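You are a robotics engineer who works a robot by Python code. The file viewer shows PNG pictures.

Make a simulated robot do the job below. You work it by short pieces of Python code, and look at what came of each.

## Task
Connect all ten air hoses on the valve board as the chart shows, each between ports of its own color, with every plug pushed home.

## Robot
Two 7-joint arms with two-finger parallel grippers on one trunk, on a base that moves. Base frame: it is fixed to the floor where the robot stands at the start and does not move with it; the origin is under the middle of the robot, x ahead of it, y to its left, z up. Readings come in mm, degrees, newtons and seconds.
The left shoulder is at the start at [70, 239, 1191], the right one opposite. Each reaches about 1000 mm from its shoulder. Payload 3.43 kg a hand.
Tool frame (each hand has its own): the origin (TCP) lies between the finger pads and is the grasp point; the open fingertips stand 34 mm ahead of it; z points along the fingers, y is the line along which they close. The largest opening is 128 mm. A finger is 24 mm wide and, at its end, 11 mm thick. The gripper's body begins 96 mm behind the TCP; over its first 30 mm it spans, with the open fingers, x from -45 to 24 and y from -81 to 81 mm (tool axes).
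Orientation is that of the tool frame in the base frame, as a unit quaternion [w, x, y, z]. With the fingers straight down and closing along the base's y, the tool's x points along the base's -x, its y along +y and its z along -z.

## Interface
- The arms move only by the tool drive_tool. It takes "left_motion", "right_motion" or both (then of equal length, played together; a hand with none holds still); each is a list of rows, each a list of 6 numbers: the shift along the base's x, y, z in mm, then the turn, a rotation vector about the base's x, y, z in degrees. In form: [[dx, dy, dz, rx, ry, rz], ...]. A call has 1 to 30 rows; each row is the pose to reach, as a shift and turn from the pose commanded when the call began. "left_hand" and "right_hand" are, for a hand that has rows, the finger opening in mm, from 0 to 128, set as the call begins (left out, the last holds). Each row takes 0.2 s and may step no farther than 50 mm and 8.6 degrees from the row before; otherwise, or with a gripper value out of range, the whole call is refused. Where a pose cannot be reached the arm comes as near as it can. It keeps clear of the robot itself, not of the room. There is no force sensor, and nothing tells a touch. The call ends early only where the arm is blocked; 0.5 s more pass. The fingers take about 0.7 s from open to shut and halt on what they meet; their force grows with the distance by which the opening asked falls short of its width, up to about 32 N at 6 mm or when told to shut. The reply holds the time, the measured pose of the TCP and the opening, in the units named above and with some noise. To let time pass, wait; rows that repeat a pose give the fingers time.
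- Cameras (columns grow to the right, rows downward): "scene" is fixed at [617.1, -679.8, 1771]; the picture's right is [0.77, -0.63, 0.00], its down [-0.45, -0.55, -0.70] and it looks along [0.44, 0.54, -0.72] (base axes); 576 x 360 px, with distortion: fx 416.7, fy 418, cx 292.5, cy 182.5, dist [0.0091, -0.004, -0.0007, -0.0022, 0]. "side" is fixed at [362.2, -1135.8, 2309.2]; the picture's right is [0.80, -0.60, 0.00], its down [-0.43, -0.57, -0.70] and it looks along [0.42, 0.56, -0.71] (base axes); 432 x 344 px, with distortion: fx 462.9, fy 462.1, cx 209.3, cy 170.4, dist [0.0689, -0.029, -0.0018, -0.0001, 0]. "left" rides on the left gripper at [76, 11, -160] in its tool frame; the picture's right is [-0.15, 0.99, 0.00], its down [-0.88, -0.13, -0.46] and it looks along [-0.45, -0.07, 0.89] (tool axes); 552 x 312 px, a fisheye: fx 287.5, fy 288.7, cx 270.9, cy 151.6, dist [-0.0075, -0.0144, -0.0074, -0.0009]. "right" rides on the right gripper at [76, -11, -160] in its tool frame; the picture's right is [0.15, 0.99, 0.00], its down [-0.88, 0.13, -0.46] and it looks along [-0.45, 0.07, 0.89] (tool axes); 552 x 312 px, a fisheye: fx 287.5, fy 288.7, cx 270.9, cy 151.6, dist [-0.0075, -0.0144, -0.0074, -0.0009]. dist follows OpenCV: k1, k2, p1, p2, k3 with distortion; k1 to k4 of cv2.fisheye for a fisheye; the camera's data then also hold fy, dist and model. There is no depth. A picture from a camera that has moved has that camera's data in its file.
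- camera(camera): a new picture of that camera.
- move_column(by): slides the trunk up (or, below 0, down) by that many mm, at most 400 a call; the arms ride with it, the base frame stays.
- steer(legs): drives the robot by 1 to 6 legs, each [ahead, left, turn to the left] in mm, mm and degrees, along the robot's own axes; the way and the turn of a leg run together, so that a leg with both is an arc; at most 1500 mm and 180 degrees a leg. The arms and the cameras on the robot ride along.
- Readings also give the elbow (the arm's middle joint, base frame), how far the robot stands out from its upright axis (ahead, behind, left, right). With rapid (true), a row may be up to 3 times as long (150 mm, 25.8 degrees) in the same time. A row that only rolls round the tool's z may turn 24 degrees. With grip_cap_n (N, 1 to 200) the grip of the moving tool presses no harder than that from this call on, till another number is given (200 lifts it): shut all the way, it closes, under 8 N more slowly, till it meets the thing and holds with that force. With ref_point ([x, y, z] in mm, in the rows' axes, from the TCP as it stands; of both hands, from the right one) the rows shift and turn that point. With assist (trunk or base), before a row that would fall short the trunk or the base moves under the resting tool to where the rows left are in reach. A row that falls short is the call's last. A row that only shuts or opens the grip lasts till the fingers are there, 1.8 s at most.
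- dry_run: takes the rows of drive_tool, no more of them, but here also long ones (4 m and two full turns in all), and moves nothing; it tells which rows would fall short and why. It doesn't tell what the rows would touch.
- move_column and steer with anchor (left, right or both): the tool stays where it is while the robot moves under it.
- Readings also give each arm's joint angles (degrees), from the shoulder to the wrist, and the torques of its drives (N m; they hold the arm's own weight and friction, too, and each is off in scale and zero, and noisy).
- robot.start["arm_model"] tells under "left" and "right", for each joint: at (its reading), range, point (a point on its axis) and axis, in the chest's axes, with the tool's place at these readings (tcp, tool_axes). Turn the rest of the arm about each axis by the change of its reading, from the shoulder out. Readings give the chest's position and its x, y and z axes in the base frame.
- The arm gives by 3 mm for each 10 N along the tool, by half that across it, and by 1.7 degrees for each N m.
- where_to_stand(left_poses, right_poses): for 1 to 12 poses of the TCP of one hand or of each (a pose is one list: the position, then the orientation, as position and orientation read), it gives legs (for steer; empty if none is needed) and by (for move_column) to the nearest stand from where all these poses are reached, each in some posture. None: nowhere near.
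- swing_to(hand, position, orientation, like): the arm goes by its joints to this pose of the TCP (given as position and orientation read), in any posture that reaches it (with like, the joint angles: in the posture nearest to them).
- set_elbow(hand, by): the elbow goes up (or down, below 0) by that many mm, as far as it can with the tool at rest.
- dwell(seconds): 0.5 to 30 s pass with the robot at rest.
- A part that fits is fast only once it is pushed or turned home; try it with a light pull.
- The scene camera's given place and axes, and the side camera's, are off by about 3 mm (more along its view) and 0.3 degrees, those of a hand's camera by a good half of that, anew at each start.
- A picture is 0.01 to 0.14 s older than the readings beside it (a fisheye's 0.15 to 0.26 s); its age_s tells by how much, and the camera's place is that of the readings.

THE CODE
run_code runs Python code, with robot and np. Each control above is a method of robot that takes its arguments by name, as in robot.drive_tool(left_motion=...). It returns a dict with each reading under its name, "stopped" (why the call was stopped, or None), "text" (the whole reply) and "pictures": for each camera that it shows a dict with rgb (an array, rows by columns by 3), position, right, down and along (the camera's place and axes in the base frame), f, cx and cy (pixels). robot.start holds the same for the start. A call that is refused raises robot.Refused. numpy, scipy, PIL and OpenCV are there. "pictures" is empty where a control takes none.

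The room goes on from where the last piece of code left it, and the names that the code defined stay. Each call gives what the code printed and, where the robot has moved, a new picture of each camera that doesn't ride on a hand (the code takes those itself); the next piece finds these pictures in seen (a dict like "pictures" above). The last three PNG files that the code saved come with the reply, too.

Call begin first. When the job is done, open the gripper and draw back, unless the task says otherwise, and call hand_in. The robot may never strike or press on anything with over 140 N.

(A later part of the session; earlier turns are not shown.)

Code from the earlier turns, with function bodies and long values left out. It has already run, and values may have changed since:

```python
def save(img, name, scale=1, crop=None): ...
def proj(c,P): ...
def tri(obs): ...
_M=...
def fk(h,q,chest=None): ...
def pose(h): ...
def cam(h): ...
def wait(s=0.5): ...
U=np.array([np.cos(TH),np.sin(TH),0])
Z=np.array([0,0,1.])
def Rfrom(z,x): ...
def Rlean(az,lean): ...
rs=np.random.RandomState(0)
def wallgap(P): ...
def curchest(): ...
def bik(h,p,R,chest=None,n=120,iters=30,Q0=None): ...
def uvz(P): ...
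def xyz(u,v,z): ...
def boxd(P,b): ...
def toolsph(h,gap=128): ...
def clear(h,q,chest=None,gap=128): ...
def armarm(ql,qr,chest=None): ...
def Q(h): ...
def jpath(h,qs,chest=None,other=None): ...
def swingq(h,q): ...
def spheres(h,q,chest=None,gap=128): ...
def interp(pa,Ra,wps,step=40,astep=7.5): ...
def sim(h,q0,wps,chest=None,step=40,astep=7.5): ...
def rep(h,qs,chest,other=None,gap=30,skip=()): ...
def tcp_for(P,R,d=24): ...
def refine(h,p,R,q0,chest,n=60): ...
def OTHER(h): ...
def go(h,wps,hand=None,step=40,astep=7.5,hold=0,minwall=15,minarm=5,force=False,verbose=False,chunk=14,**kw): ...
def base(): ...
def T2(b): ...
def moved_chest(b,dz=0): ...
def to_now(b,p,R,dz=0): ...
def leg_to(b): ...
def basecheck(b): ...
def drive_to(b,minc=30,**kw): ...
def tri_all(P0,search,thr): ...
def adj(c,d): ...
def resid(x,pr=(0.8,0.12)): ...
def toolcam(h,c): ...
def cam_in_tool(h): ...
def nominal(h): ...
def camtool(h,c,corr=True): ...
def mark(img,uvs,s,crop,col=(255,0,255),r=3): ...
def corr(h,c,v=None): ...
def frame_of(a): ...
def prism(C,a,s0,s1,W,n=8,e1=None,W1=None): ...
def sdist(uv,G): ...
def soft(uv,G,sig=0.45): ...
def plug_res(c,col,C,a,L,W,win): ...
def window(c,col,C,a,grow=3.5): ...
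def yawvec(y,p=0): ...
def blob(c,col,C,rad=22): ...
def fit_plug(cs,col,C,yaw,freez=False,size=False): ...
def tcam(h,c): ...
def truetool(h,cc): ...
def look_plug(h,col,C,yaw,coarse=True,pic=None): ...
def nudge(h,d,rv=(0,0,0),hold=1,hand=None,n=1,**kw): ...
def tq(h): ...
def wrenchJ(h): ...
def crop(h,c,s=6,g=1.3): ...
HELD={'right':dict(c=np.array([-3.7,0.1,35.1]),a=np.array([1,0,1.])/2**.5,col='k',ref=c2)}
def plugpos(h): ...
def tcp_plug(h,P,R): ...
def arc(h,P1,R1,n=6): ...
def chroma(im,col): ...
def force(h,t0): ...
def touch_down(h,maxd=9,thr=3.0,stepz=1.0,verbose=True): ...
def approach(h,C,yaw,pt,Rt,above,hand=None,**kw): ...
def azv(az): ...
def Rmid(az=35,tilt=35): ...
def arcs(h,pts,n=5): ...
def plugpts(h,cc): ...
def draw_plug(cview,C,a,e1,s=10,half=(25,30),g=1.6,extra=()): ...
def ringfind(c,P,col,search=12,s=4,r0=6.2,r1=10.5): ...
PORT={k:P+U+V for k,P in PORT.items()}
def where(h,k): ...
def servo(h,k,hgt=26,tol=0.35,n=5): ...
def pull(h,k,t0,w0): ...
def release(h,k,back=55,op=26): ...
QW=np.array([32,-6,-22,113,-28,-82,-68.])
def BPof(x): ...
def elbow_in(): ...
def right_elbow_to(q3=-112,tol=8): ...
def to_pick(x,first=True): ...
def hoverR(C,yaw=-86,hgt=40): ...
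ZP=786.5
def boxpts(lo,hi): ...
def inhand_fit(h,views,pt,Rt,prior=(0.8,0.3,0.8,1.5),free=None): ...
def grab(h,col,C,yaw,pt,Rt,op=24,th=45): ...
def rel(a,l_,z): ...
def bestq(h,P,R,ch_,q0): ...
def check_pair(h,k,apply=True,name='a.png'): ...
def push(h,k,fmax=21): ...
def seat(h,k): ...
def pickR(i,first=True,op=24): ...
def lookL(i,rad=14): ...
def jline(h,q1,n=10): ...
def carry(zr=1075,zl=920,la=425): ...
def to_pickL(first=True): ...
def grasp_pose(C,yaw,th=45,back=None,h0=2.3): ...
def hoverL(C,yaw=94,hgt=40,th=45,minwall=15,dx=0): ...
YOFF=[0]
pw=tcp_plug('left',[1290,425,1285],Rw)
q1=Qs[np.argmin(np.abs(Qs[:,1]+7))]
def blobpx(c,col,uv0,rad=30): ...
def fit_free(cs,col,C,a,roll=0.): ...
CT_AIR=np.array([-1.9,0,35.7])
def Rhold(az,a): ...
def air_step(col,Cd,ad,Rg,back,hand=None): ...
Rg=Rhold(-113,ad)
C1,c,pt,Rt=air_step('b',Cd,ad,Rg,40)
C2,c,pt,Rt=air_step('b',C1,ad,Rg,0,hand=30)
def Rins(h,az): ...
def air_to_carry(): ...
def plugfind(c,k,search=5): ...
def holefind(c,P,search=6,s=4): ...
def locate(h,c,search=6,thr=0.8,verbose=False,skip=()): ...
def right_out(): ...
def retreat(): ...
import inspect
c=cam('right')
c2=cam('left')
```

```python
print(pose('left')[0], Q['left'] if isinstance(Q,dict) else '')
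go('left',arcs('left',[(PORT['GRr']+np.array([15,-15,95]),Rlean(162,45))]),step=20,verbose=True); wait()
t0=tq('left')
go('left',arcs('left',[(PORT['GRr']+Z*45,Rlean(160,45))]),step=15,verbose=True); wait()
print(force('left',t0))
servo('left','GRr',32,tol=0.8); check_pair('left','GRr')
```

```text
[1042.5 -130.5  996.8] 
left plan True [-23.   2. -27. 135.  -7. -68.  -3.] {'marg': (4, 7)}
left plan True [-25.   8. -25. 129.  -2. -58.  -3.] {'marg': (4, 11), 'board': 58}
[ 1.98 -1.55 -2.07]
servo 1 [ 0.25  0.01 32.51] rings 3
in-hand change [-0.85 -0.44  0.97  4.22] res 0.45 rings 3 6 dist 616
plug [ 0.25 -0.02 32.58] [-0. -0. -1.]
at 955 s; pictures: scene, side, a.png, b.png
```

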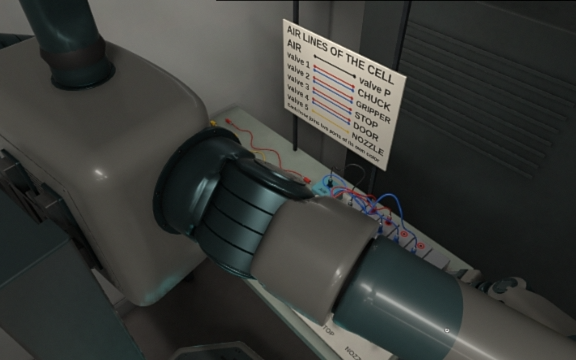

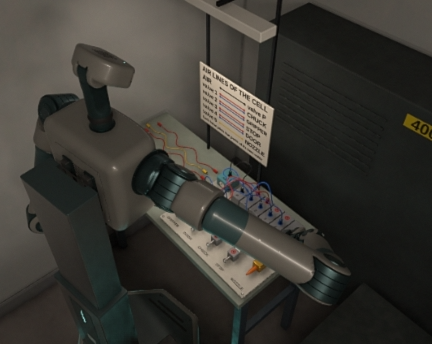

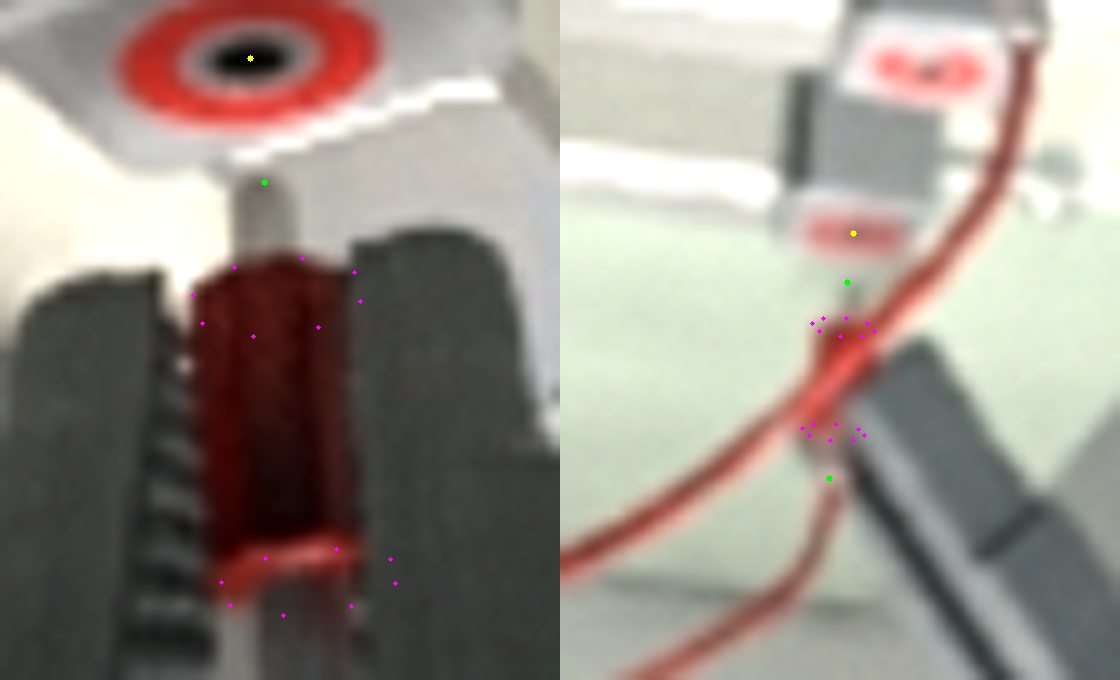

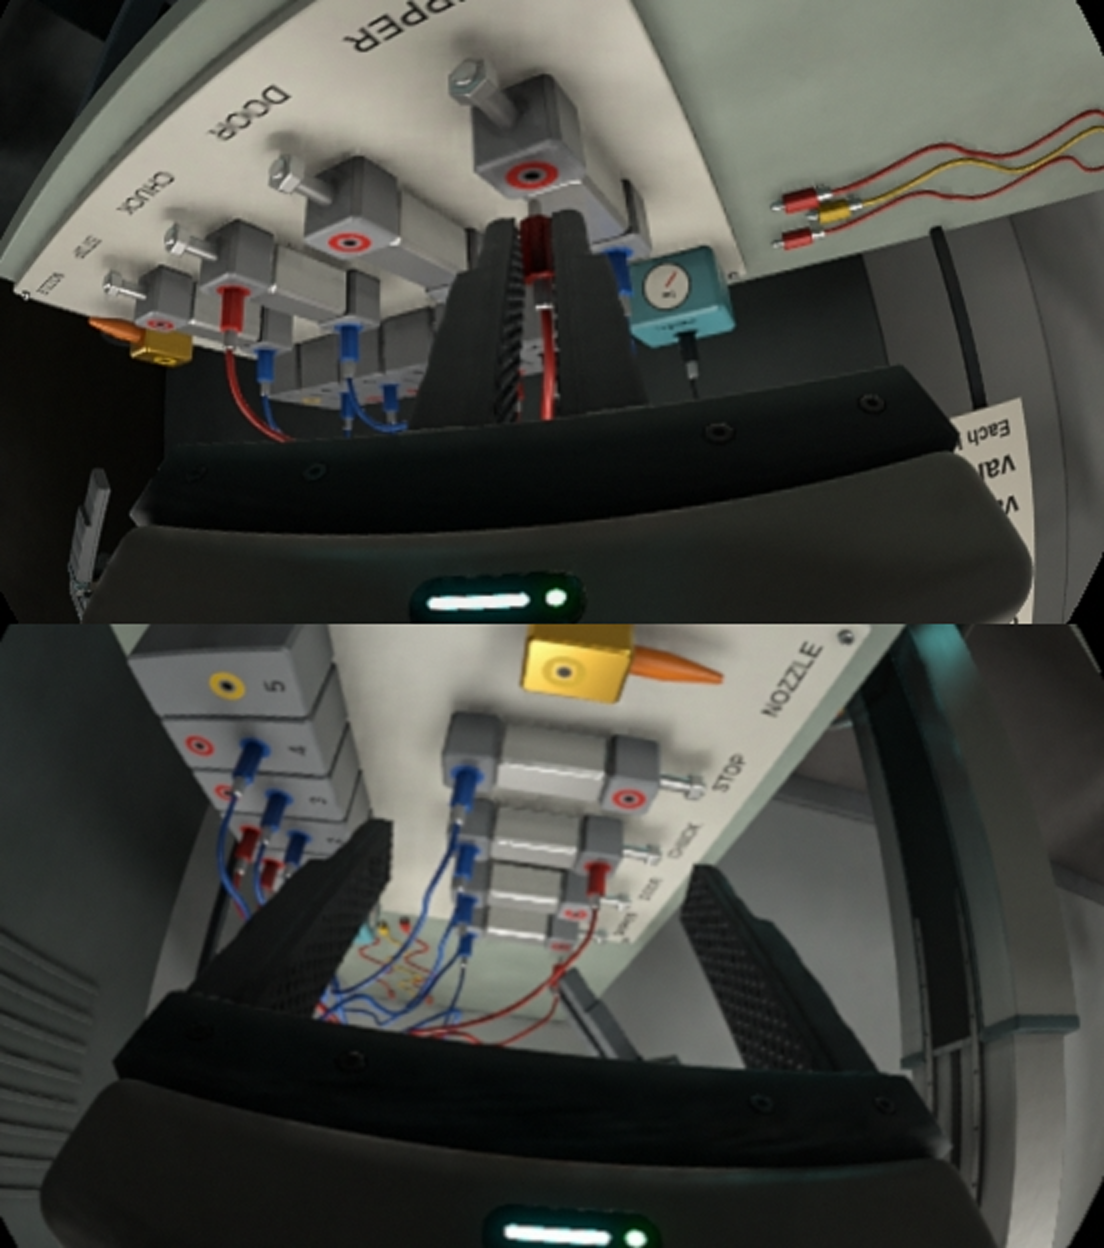

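```python
seat('left','GRr')
```

```text
servo 4 [ 0.77  0.15 25.75] rings 3
push 24.2/-0 21.6/0 20.7/2 19.3/4 18.7/4 18.1/6 17.2/9 17.1/8 16.7/10 14.7/9 11.9/8 12.1/12 11.9/11 12.0/15 12.1/18 12.1/23
end [-0.04  0.56 12.11] [-1.56  1.12 23.14] rings 3
pull [ 2.98 -2.11 -4.68] height 12.06 was 12.11
GRr SEATED
at 975 s; pictures: scene, side, c.png
```

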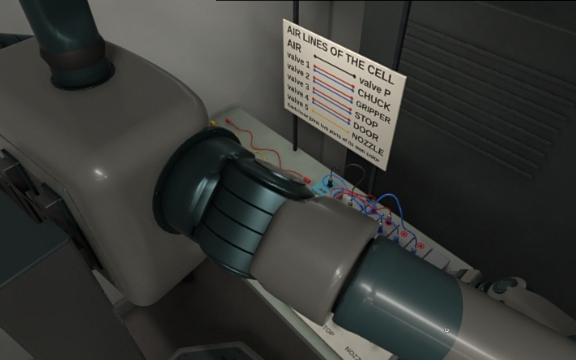

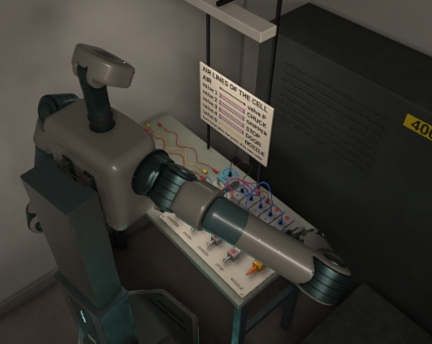

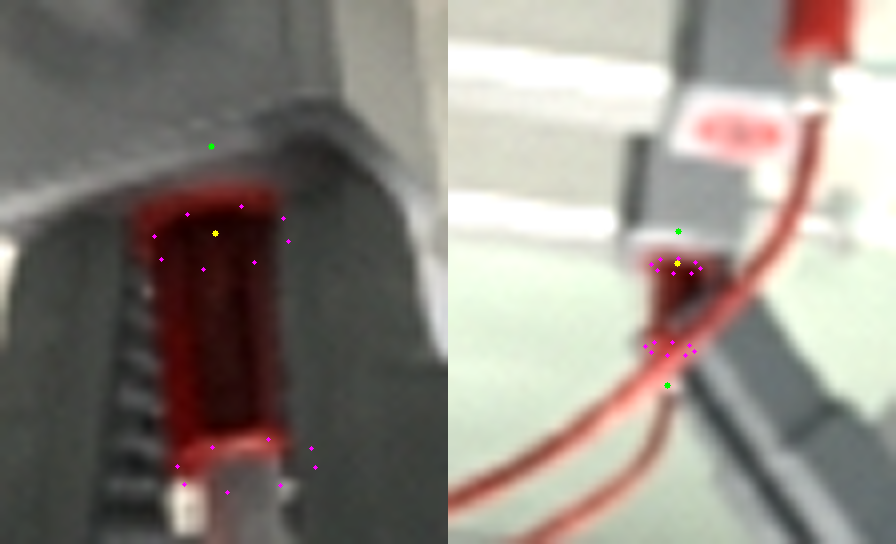

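```python
release('left','GRr',back=50); wait()
c=cam('left'); cc=locate('left',c,skip=['GRr'],verbose=True)
save(draw_plug(cc,PORT['GRr']+Z*11.5,-Z,pose('left')[1][:,1],extra=[PORT['GRr']],s=10,g=1.6,half=(28,34)),'a.png')
save(c['rgb'],'b.png',2)
```

```text
left pnp [1.12 0.12 0.23 0.   0.02 0.02] {'DOr': [0.0, 0.0], 'CHr*': [-0.0, -0.1]}
at 978 s; pictures: scene, side, a.png, b.png
```

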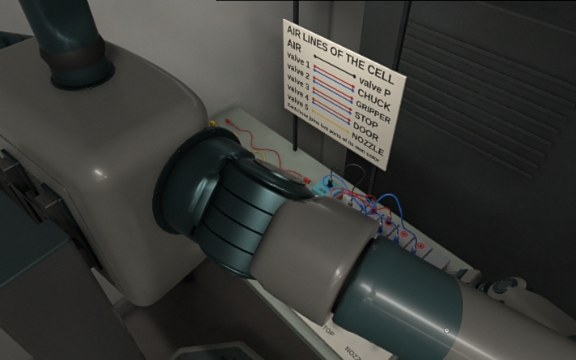

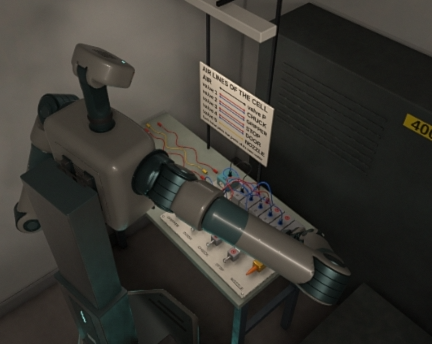

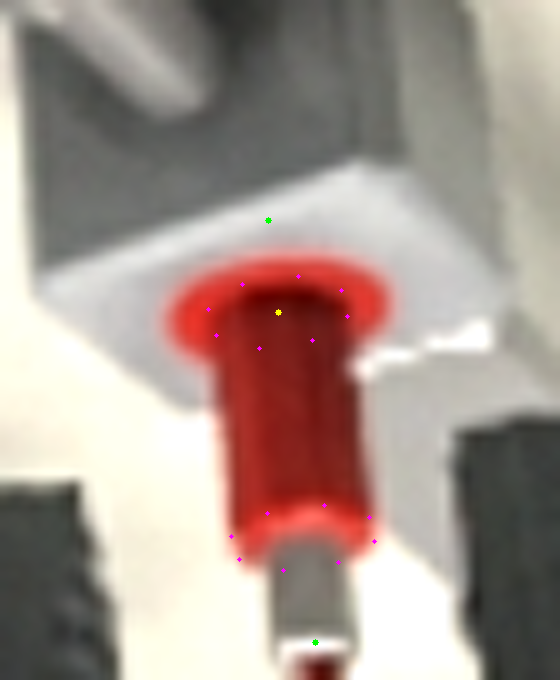

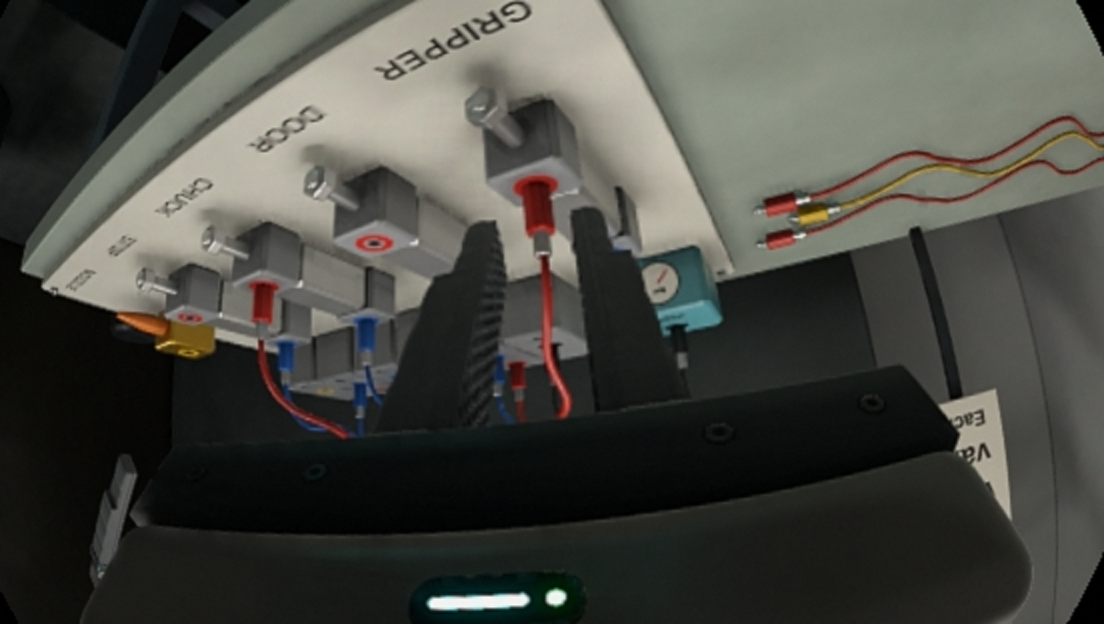

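```python
retreat(); to_pickL()
P6=np.array([1174,469,ZP])
hoverL(P6,94,35,45)
C,yaw,e,pt,Rt,c=look_plug('left','r',P6,94,14,'b.png'); print(C,yaw,e)
save(c['rgb'],'a.png',2)
```

```text
right plan True [ 62.  87. -76. 116. 116. -51. -58.] {'marg': (4, 28)}
left plan True [-20.   3. -21. 134.  -5. -64.   1.] {'marg': (4, 10)}
right plan True [ 59.  63. -78. 126.  88. -43. -26.] {'marg': (4, 18)}
left plan True [ 41.   9. -39. 114. -19. -92. -48.] {'marg': (4, 9)}
{'lchart': 34, 'lpost1': 54, 'rchart': 39, 'rpost2': 64}
tip to wall 57
left plan True [  18.    3.  -30.   81.  -33. -105.  -83.] {'marg': (6, 3), 'table': 66, 'chart': 50, 'post1': 81, 'wall': 74}
[1174.32  468.82  786.5 ] 93.58662471815877 0.18899357118174814
at 999 s; pictures: scene, side, b.png, a.png
```

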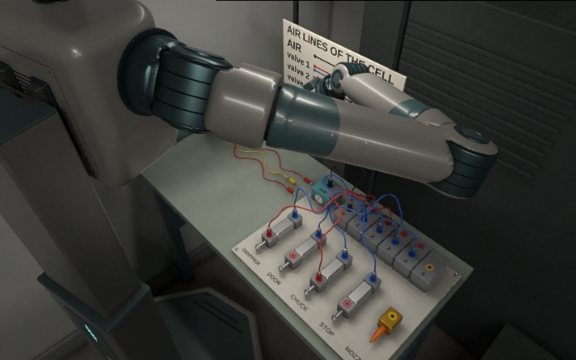

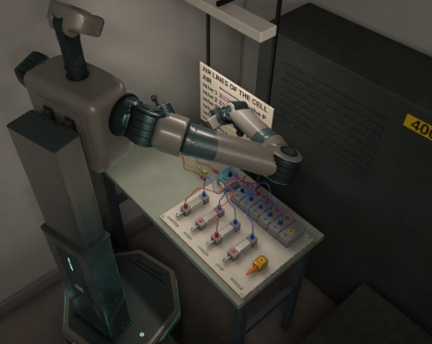

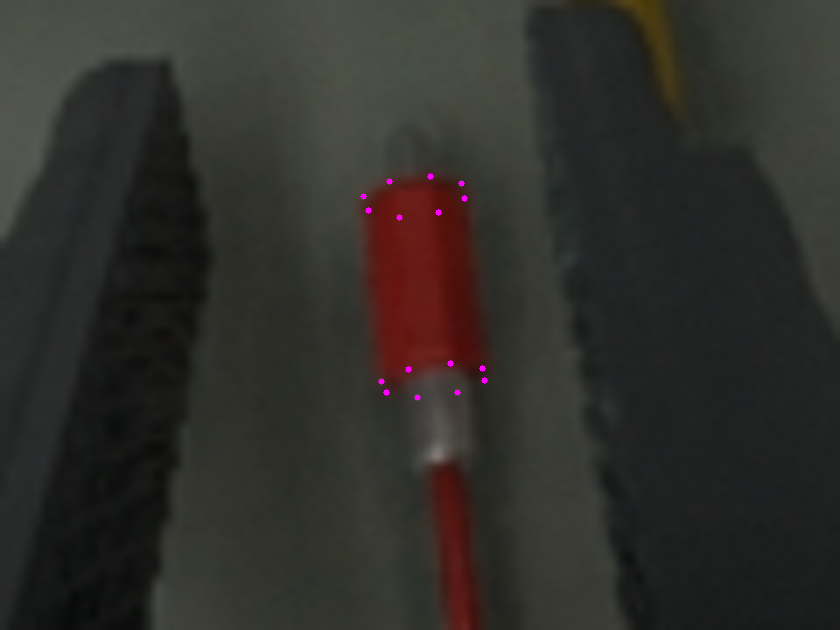

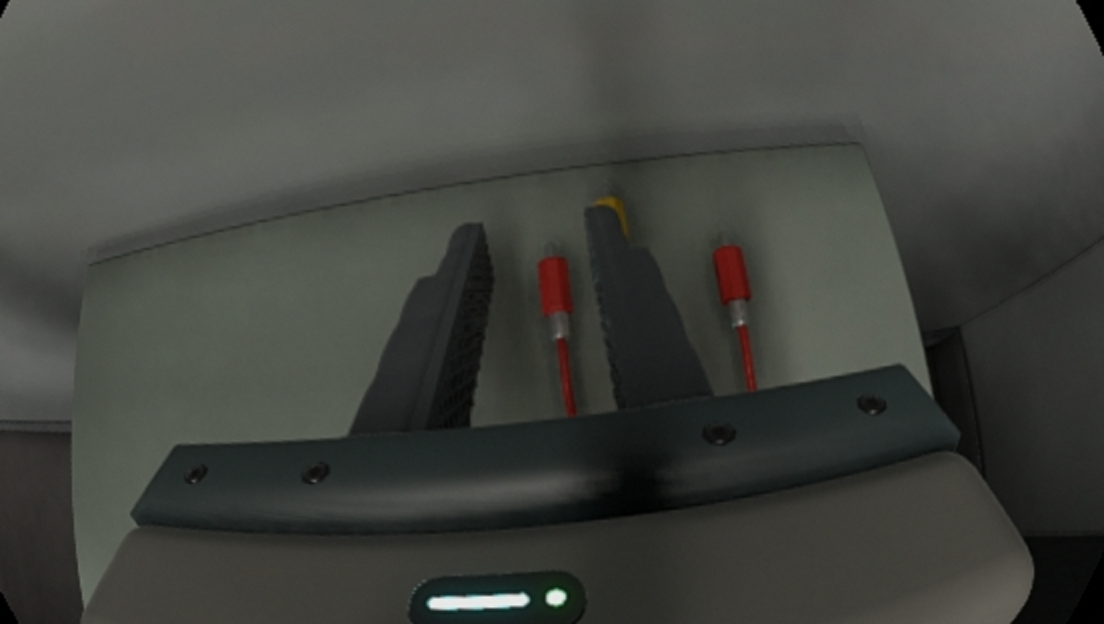

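```python
print(YOFF)
im=grab('left','r',C,yaw,pt,Rt,op=21,th=45); save(im,'a.png')
save(cam('left')['rgb'],'b.png',2)
print(Q('left'),plugpos('left'),QW)
```

```text
[0]
fit [1173.35  467.73  786.5 ] 93.8 0.22
to go [-0.26  0.75 -5.34] 0.23
touch [(815.1, -1.7), (813.8, -1.2), (813.0, -1.0), (812.5, 0.9), (812.5, 3.7)]
in tool [-5.39 -0.39 38.03] [0.7  0.01 0.71] force [0.85 1.62 2.28] z 813.2
gap 11.9 held [-4.74  0.05 36.41] [0.7  0.   0.71] check [ 0.72 -0.57  0.    0.02] 0.32
[ 16.1  -2.3 -21.3  77.7 -41.5 -96.8 -87.1] [1174.6   467.14  809.86] [ 32.  -6. -22. 113. -28. -82. -68.]
at 1010 s; pictures: scene, side, a.png, b.png
```

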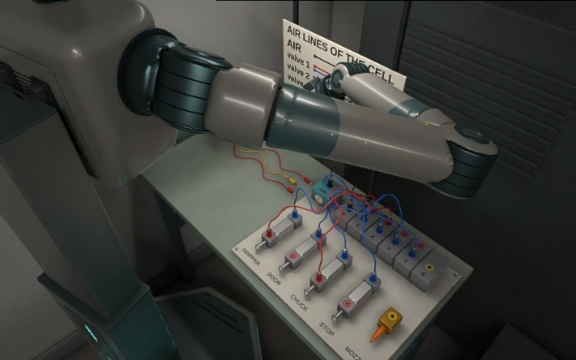

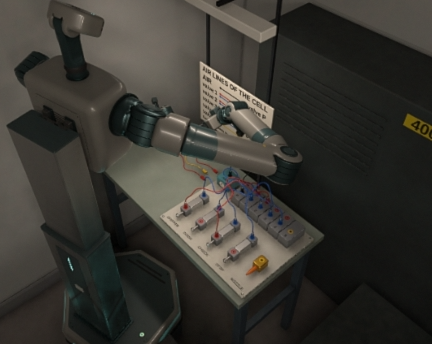

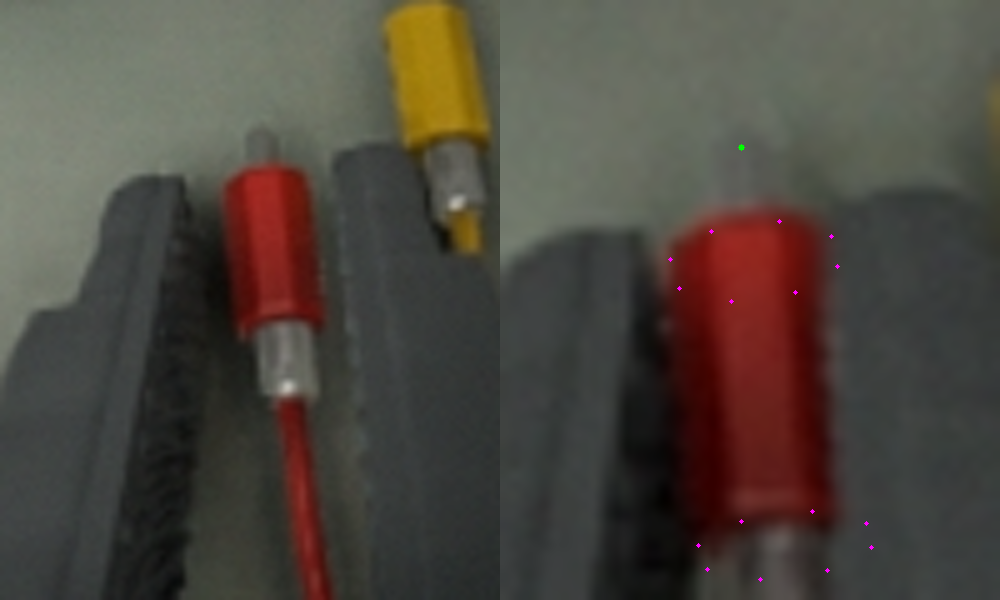

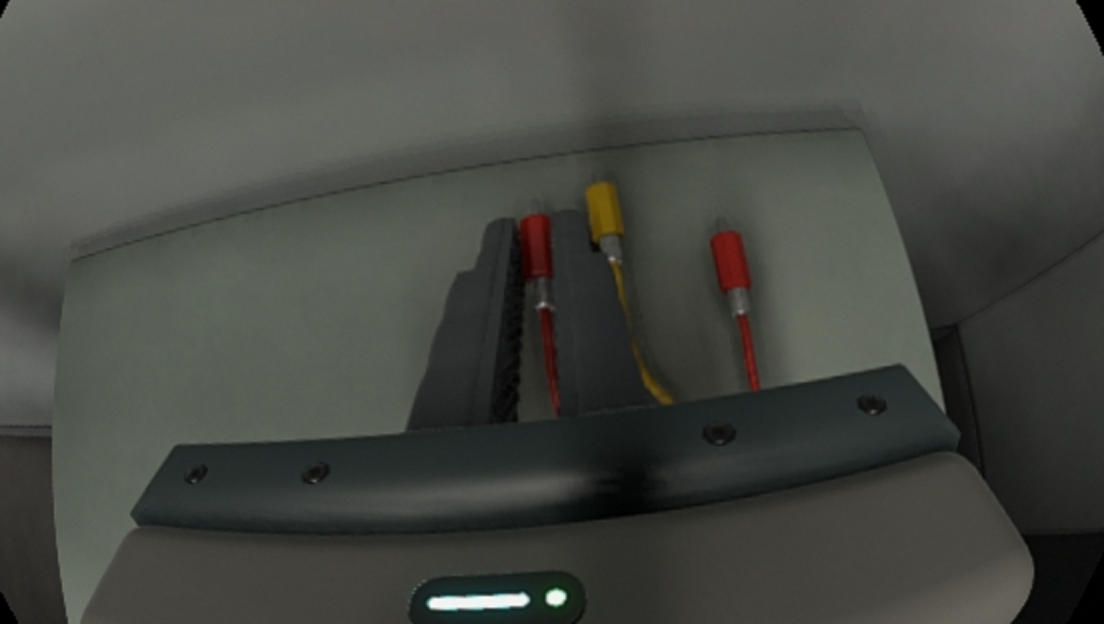

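```python
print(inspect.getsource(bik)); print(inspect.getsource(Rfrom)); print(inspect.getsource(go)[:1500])
Rw=Rfrom([0.74,0.60,-0.30],[-0.62,0.78,0.03])
def plan_high(x,z=1285,y=425):
    pw=tcp_plug('left',np.array([x,y,z],float),Rw)
    Qs,pts,mg=bik('left',pw,Rw,None,Q0=QW+rs.randn(40,7)*12)
    q1=Qs[np.argmin(np.abs(Qs[:,1]+6)+np.abs(Qs-QW).sum(1)*0.02)]
    return q1,pw
q1,pw=plan_high(1160); print(q1,pw)
for p,R in jline('left',q1,10):
    C_=p+R@HELD['left']['c']; print(C_,R@HELD['left']['a'],round(float(wallgap(np.array([p+R[:,2]*45])).min())))
```

```text
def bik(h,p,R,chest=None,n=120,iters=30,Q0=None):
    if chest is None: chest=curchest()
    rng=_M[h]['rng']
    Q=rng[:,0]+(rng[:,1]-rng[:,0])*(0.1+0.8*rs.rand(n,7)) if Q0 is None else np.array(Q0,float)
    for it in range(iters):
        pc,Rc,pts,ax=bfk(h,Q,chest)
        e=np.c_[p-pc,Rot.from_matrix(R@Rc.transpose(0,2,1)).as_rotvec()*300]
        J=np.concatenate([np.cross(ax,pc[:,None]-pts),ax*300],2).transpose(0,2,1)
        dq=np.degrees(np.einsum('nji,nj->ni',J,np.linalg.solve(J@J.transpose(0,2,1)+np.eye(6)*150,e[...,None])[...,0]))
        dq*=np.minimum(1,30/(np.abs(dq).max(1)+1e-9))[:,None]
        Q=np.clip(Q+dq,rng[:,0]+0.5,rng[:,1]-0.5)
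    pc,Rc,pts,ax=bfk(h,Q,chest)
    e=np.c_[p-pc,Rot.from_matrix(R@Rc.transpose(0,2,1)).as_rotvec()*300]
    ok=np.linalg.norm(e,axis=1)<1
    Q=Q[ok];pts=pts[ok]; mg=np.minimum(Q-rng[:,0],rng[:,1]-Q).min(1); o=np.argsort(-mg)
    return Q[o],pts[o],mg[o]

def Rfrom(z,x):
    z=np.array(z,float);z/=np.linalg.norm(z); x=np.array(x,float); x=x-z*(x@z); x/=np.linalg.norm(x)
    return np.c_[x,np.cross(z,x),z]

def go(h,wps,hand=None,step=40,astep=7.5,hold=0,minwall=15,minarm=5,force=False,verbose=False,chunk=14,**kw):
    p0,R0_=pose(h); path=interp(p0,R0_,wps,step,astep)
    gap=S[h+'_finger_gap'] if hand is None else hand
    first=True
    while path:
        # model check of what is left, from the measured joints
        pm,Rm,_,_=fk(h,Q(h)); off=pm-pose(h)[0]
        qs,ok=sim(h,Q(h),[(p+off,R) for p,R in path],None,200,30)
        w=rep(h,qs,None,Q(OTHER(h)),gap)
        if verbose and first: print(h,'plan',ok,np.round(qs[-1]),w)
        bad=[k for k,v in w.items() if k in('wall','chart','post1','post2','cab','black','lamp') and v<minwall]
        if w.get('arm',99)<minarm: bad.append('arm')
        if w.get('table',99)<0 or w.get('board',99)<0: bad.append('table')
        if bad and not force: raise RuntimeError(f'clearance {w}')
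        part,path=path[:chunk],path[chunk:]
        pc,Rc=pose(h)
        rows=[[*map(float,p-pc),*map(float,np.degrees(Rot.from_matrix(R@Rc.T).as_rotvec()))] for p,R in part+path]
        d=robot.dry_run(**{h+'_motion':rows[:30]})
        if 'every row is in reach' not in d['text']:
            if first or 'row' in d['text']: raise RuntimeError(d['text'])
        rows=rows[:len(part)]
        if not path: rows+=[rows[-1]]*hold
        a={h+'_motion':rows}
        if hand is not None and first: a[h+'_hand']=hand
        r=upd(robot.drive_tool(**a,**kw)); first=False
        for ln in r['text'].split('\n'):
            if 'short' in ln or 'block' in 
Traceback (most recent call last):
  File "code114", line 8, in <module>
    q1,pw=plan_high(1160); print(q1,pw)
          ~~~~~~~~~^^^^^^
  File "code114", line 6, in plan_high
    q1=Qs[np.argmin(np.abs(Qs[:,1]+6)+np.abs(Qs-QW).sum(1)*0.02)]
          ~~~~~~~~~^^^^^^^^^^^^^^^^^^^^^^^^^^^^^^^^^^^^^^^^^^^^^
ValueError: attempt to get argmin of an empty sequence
at 1010 s; pictures: none, as the robot has not moved
```

```python
print(base(), curchest())
p,R,_,_=fk('left',QW); print(p,R.T)
print(_M['left']['rng'])
for x in (1160,1200,1250,1300):
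    for z in (1240,1285):
        pw=tcp_plug('left',np.array([x,425,z],float),Rw)
        Qs,pts,mg=bik('left',pw,Rw,None,n=200)
        print(x,z,len(Qs),np.round(Qs[:3]) if len(Qs) else '')
```

```text
[700.7  29.3  18.2] (array([ 707. ,   27.8, 1418.8]), array([[ 0.95, -0.31,  0.  ],
       [ 0.31,  0.95, -0.  ],
       [-0.  ,  0.  ,  1.  ]]))
[1362.62  363.63 1252.63] [[-0.48  0.88  0.02]
 [ 0.3   0.14  0.94]
 [ 0.83  0.46 -0.33]]
[[ -66.  170.]
 [ -23.  147.]
 [-147.  147.]
 [   2.  144.]
 [-164.  164.]
 [-115.  115.]
 [-172.  172.]]
1160 1240 0 
1160 1285 0 
1200 1240 63 [[ 115.   16. -143.  143. -147.  110. -116.]
 [ 113.   18. -140.  143. -149.  112. -119.]
 [  12.  -17.  -12.  143.  -39.  -83.  -90.]]
1200 1285 0 
1250 1240 66 [[ 18. -13. -15. 135. -39. -84. -82.]
 [ 19.  -7. -18. 135. -39. -88. -76.]
 [ 20.  -4. -21. 135. -38. -91. -73.]]
1250 1285 64 [[ 117.   21. -134.  136. -146.  104. -130.]
 [  25.  -12.  -16.  136.  -39.  -92.  -84.]
 [  29.   -0.  -24.  136.  -36. -102.  -72.]]
1300 1240 101 [[ 25.  -3. -22. 126. -37. -89. -68.]
 [ 27.   1. -26. 126. -35. -92. -63.]
 [ 27.   2. -26. 126. -35. -93. -63.]]
1300 1285 70 [[ 30.  -6. -20. 128. -37. -93. -74.]
 [ 30.  -6. -20. 128. -37. -93. -74.]
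 [ 31.  -3. -23. 128. -36. -96. -71.]]
at 1010 s; pictures: none, as the robot has not moved
```

```python
L=plugpos('left')
go('left',arcs('left',[([L[0]-5,L[1]-25,900],None)]),verbose=True,step=25)
for b in [(580,15,17),(580,5,17),(580,20,16)]:
    print(b,basecheck(b))
print(Q('left'))
```

```text
left plan True [  17.   -3.  -23.   92.  -44. -110.  -97.] {'marg': (6, 5), 'table': 73, 'chart': 78, 'wall': 80}
(580, 15, 17) {'lchart': 79, 'rchart': 38, 'rpost2': 63}
(580, 5, 17) {'lchart': 79, 'rchart': 38, 'rpost2': 63}
(580, 20, 16) {'lchart': 79, 'rchart': 38, 'rpost2': 63}
[  15.    -7.   -18.9   92.2  -49.1 -106.1  -99.9]
at 1011 s; pictures: scene, side
```

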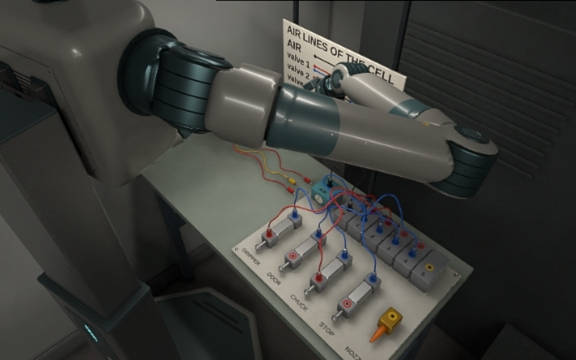

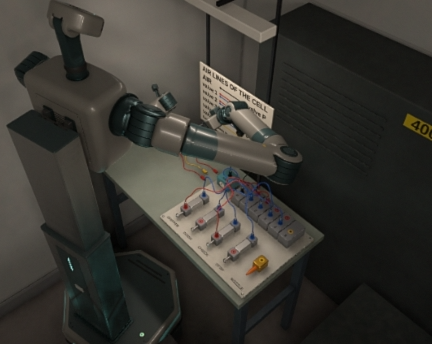

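```python
drive_to((580,10,17),minc=25); print(base(),plugpos('left'))
q1,pw=plan_high(1150,y=405); print(q1,pw)
for p,R in jline('left',q1,10):
    C_=p+R@HELD['left']['c']; print(C_,R@HELD['left']['a'],round(float(wallgap(np.array([p+R[:,2]*55])).min())))
```

```text
[578.2   7.7  17. ] [1059.98  412.11  897.51]
[ 27.6   -5.73 -18.69 133.82 -37.7  -95.74 -77.02] [1120.07  386.83 1296.03]
[1083.15  413.91  929.86] [-0.05  1.   -0.02] 91
[1103.65  415.16  964.35] [-0.05  1.   -0.04] 92
[1121.34  415.9  1000.8 ] [-0.05  1.   -0.06] 92
[1135.99  416.1  1038.94] [-0.05  1.   -0.08] 93
[1147.37  415.73 1078.48] [-0.04  0.99 -0.11] 95
[1155.3   414.78 1119.09] [-0.02  0.99 -0.13] 97
[1159.63  413.23 1160.43] [-0.    0.99 -0.15] 99
[1160.24  411.08 1202.12] [ 0.02  0.99 -0.17] 101
[1157.04  408.33 1243.78] [ 0.06  0.98 -0.18] 104
[1150.  405. 1285.] [ 0.09  0.98 -0.19] 107
at 1013 s; pictures: scene, side
```

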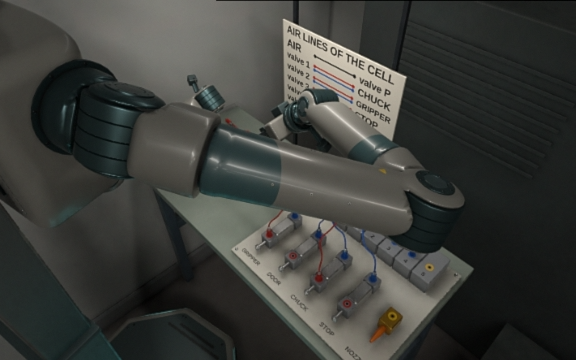

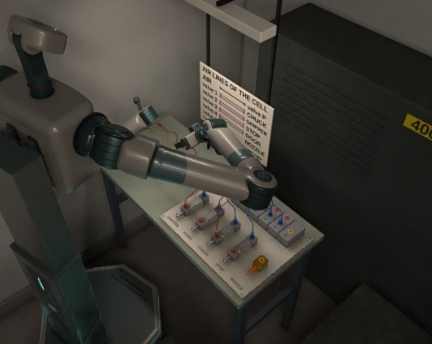

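```python
W=jline('left',q1,16)
go('left',W[:8],verbose=True,chunk=8,step=30); wait()
c=cam('right'); save(c['rgb'],'a.png',2)
print(plugpos('left'))
```

```text
left plan True [ 20.  -9. -16. 113. -46. -99. -91.] {'marg': (6, 10)}
[1146.19  416.18 1078.7 ]
at 1016 s; pictures: scene, side, a.png
```

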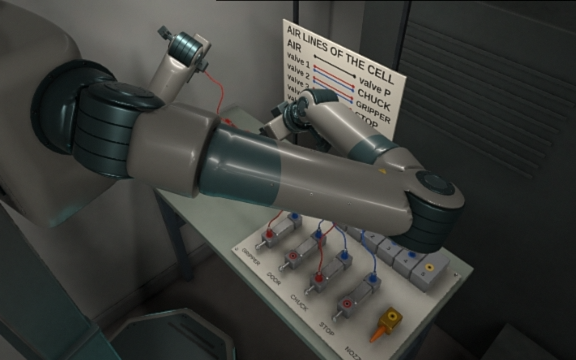

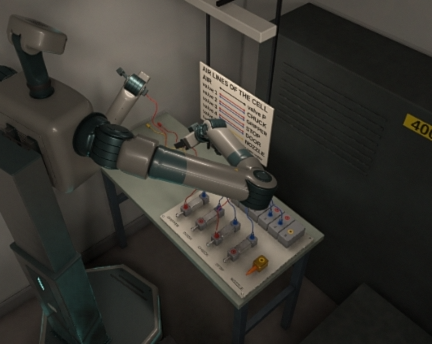

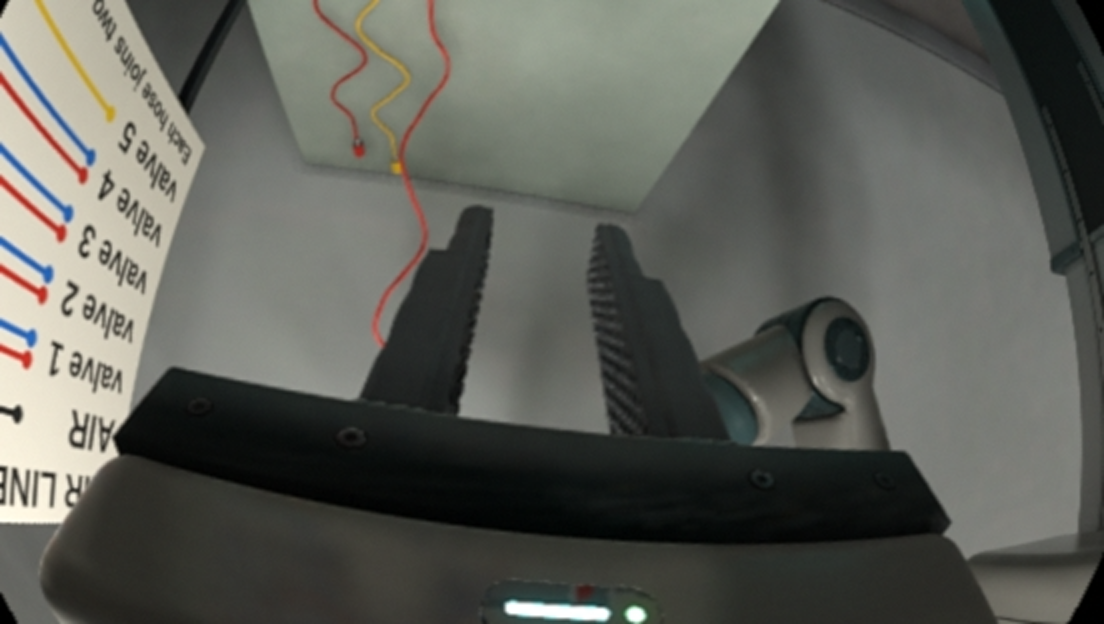

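```python
go('left',W[8:],verbose=True,chunk=8,step=20); wait(1)
c=cam('right'); save(c['rgb'],'a.png',2)
print(basecheck((470,0,14)))
drive_to((470,0,14),minc=25); wait(3)
print(plugpos('left'),Q('left'),Q('right'),pose('right')[0])
c=cam('right'); save(c['rgb'],'b.png',2)
```

```text
left plan True [ 26. -11. -15. 135. -39. -92. -83.] {'marg': (4, 9)}
{}
[1064.47  365.99 1284.68] [ 26.  -10.7 -15.3 134.6 -39.2 -91.9 -82.4] [ 58.4  63.6 -77.1 126.6  87.7 -43.7 -26.5] [ 976.3  -45.  1105.3]
at 1028 s; pictures: scene, side, a.png, b.png
```

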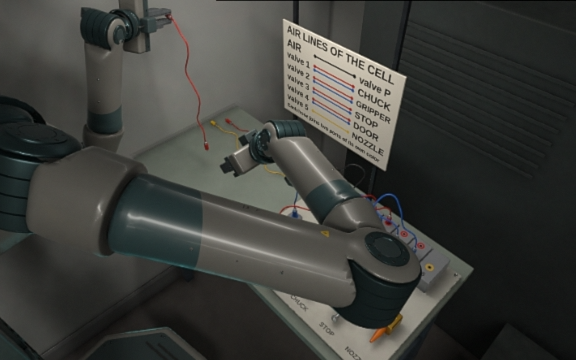

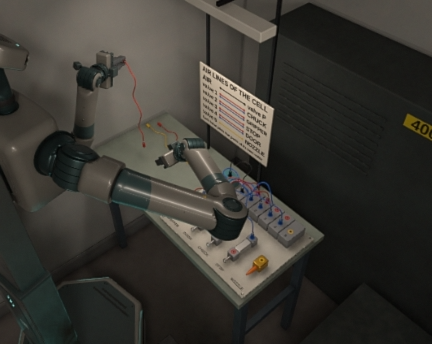

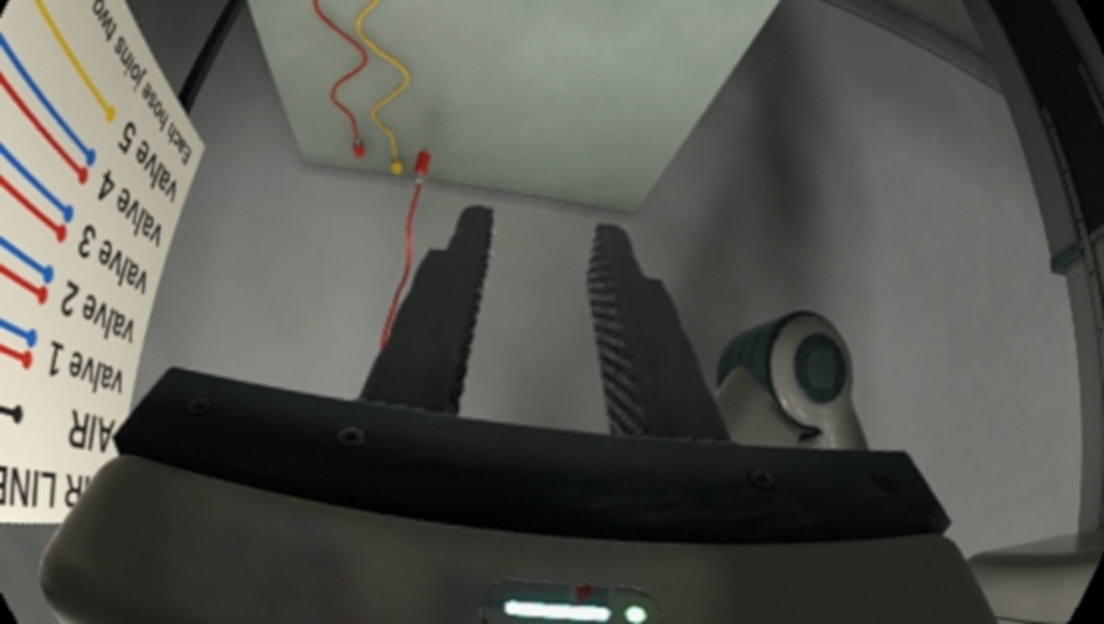

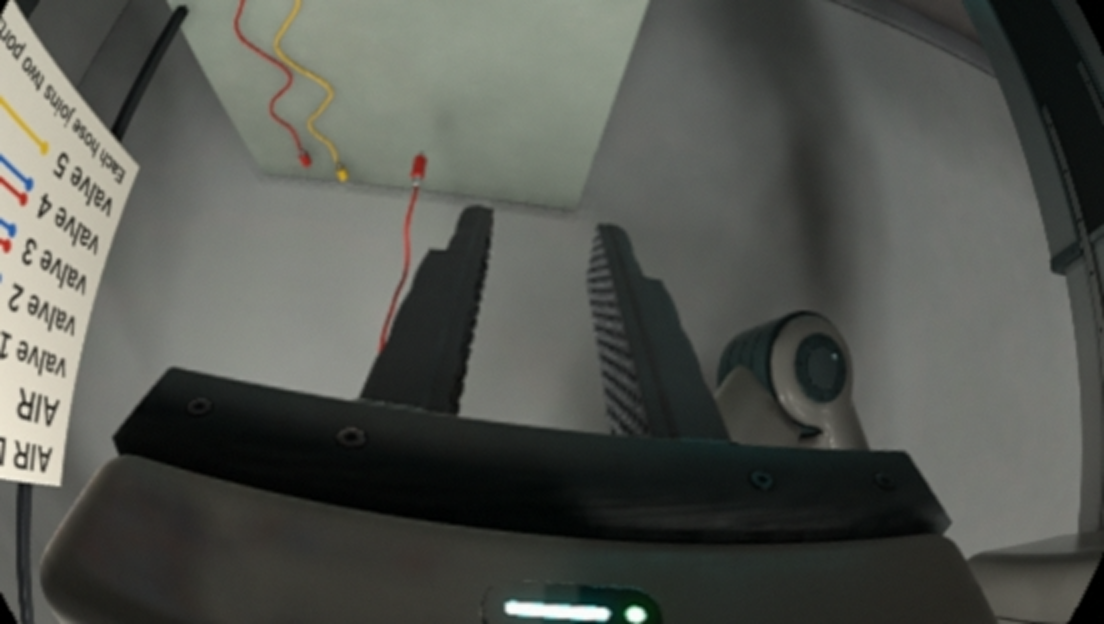

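```python
print(CT_AIR)
c=corr('right',cam('right')); cs_=seen['scene']
G0=plugpos('left')+np.array([-6,-69,-414])
u1=blobpx(c,'r',proj(c,G0),25); print(proj(c,G0),u1)
print(proj(cs_,G0))
try:
    u2=np.array([206.5,146.]); G1=tri([c,cs_],[u1,u2]); print(G0,G1)
except Exception as ex: print(ex)
```

```text
[-1.9  0.  35.7]
[214.55  82.66] [210.  83.]
[208.27 148.04]
tri() takes 1 positional argument but 2 were given
at 1028 s; pictures: none, as the robot has not moved
```

```python
G1,e=tri([(c,u1),(cs_,np.array([206.5,146.]))]); print(G0,G1,e)
def air_views(col,G,azs=(-75,-135,-112),back=128):
    V=[];obs=[]
    for az in azs:
        R=Rlean(az,45); go('right',[(G-R@CT_AIR-R[:,2]*back,R)],hand=70,verbose=True,step=30); wait(0.8)
        c=corr('right',cam('right')); u=blobpx(c,col,proj(c,G),22); V.append(c); obs.append((c,u))
        if len(obs)>1: G,e=tri(obs); print(G,np.round(e,2))
    Cd,ad,e=fit_free(V,col,G,-Z); print('fit',Cd,ad,round(e,2))
    save(np.hstack([draw_plug(v,Cd,ad,frame_of(ad)[1],s=8,g=1.6,half=(24,34)) for v in V]),'a.png')
    save(V[-1]['rgb'],'b.png',2)
    return Cd,ad,V
Cd,ad,V=air_views('r',G1)
```

```text
[1058.47  296.99  870.68] [1071.26  333.68  850.24] [np.float64(0.9122055694814654), np.float64(0.5546489176899503)]
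right plan True [ 59.  15. -77.  62. 103. -54. -66.] {'marg': (4, 21)}
right plan True [ 39.  14. -75. 105.  10. -68.  48.] {'marg': (2, 37), 'arm': 48}
[1060.98  300.01  871.45] [0.27 0.25]
right plan True [ 50.  28. -79. 106.  38. -48.  22.] {'marg': (4, 37), 'arm': 87}
[1060.82  299.98  871.07] [0.6  0.24 0.6 ]
fit [1060.84  299.89  873.43] [ 0.03  0.06 -1.  ] 0.23
at 1038 s; pictures: scene, side, a.png, b.png
```

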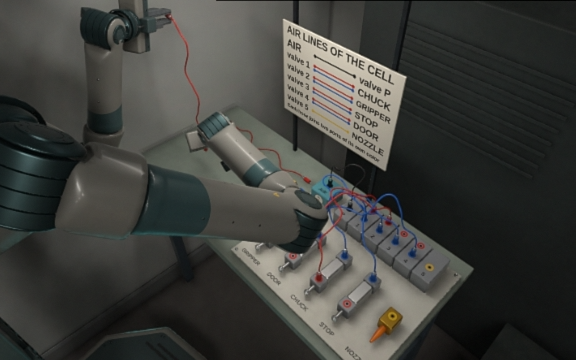

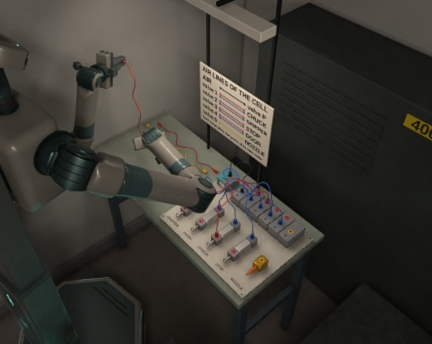

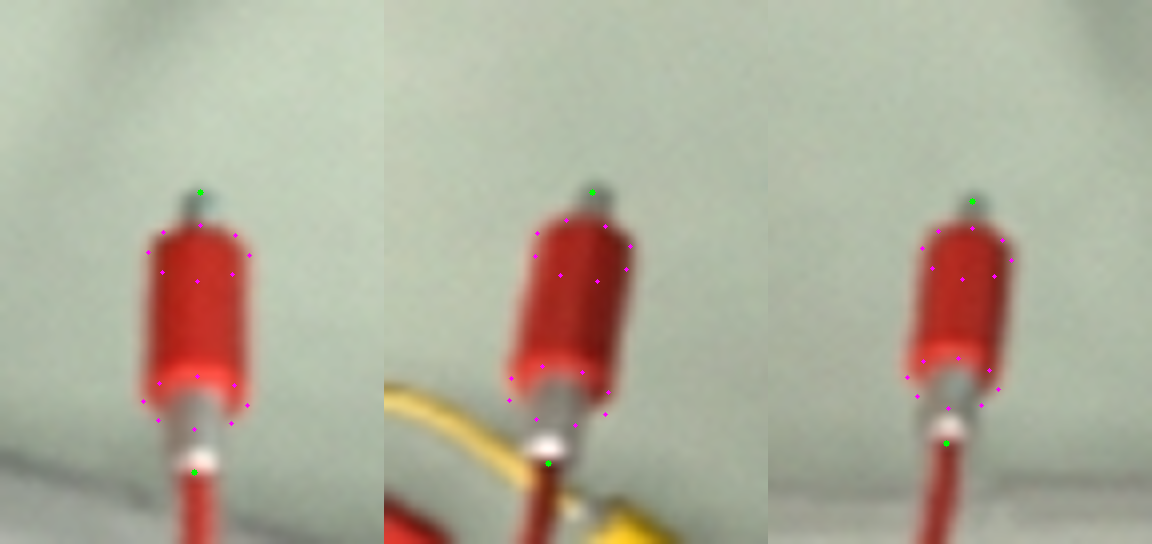

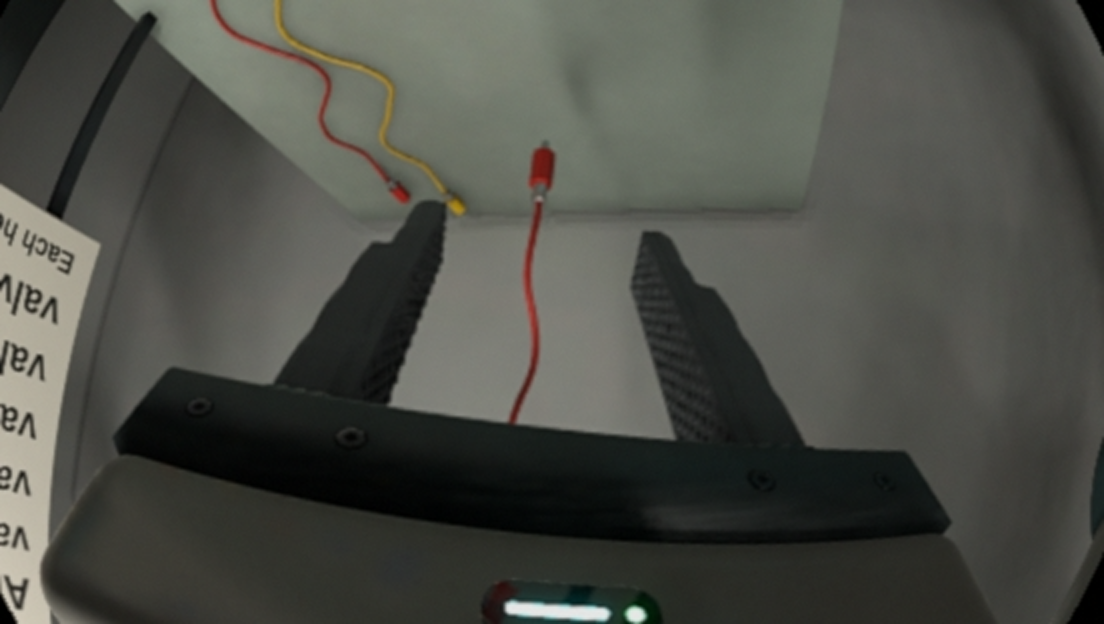

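```python
Rg=Rhold(-113,ad)
C1,c,pt,Rt=air_step('r',Cd,ad,Rg,40)
C2,c,pt,Rt=air_step('r',C1,ad,Rg,0,hand=30)
save(draw_plug(c,C2,ad,Rt[:,1],s=10,g=1.6,half=(34,34)),'a.png')
```

```text
Traceback (most recent call last):
  File "code122", line 1, in <module>
    Rg=Rhold(-113,ad)
  File "code91", line 4, in Rhold
    R=Rlean(az,45); ax=np.cross(-Z,a); return Rot.from_rotvec(ax).as_matrix()@R
  File "code10", line 8, in Rlean
    a=np.radians(az); d=U*np.cos(a)+V*np.sin(a); t=np.radians(lean)
                                    ~^~~~~~~~~~
TypeError: can't multiply sequence by non-int of type 'numpy.float64'
at 1038 s; pictures: none, as the robot has not moved
```

```python
AIRV=V
print(U)
import types
used=set()
def names(co):
    s=set(co.co_names)
    for k in co.co_consts:
        if isinstance(k,types.CodeType): s|=names(k)
    return s
fs={k:v for k,v in globals().items() if isinstance(v,types.FunctionType) and v.__globals__ is globals()}
for nm in ['W','c','e','G0','G1','L','P6','Rw','q1','pw','u1','u2','cs_','im','C','C1','C2','ad','Cd','V','b','x','z','p','R','f','t0','c2','cc','Qs','pts','mg','yaw','pt','Rt','C_','used','fs','names']:
    us=[k for k,v in fs.items() if nm in names(v.__code__)]
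    if us: print(nm,us)
```

```text
[1.   0.07 0.  ]
Rw ['plan_high']
V ['Rlean', 'patch', 'ringfind', 'wallgap', 'uvz', 'xyz', 'blob', 'azv', '_ringfind_old', 'plugfind', 'holefind']
x ['fit_plug', 'locate', 'inhand_fit', 'fit_free', 'air_step']
names ['names']
at 1038 s; pictures: none, as the robot has not moved
```

```python
V=np.cross(Z,U); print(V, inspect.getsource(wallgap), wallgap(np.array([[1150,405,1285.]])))
Rg=Rhold(-113,ad)
C1,c,pt,Rt=air_step('r',Cd,ad,Rg,40)
C2,c,pt,Rt=air_step('r',C1,ad,Rg,0,hand=30)
save(draw_plug(c,C2,ad,Rt[:,1],s=10,g=1.6,half=(34,34)),'a.png')
```

```text
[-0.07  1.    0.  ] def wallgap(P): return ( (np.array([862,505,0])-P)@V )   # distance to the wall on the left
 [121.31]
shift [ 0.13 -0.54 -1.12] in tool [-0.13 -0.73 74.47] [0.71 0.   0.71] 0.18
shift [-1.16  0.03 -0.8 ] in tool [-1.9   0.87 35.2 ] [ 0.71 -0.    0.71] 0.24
at 1043 s; pictures: scene, side, a.png
```

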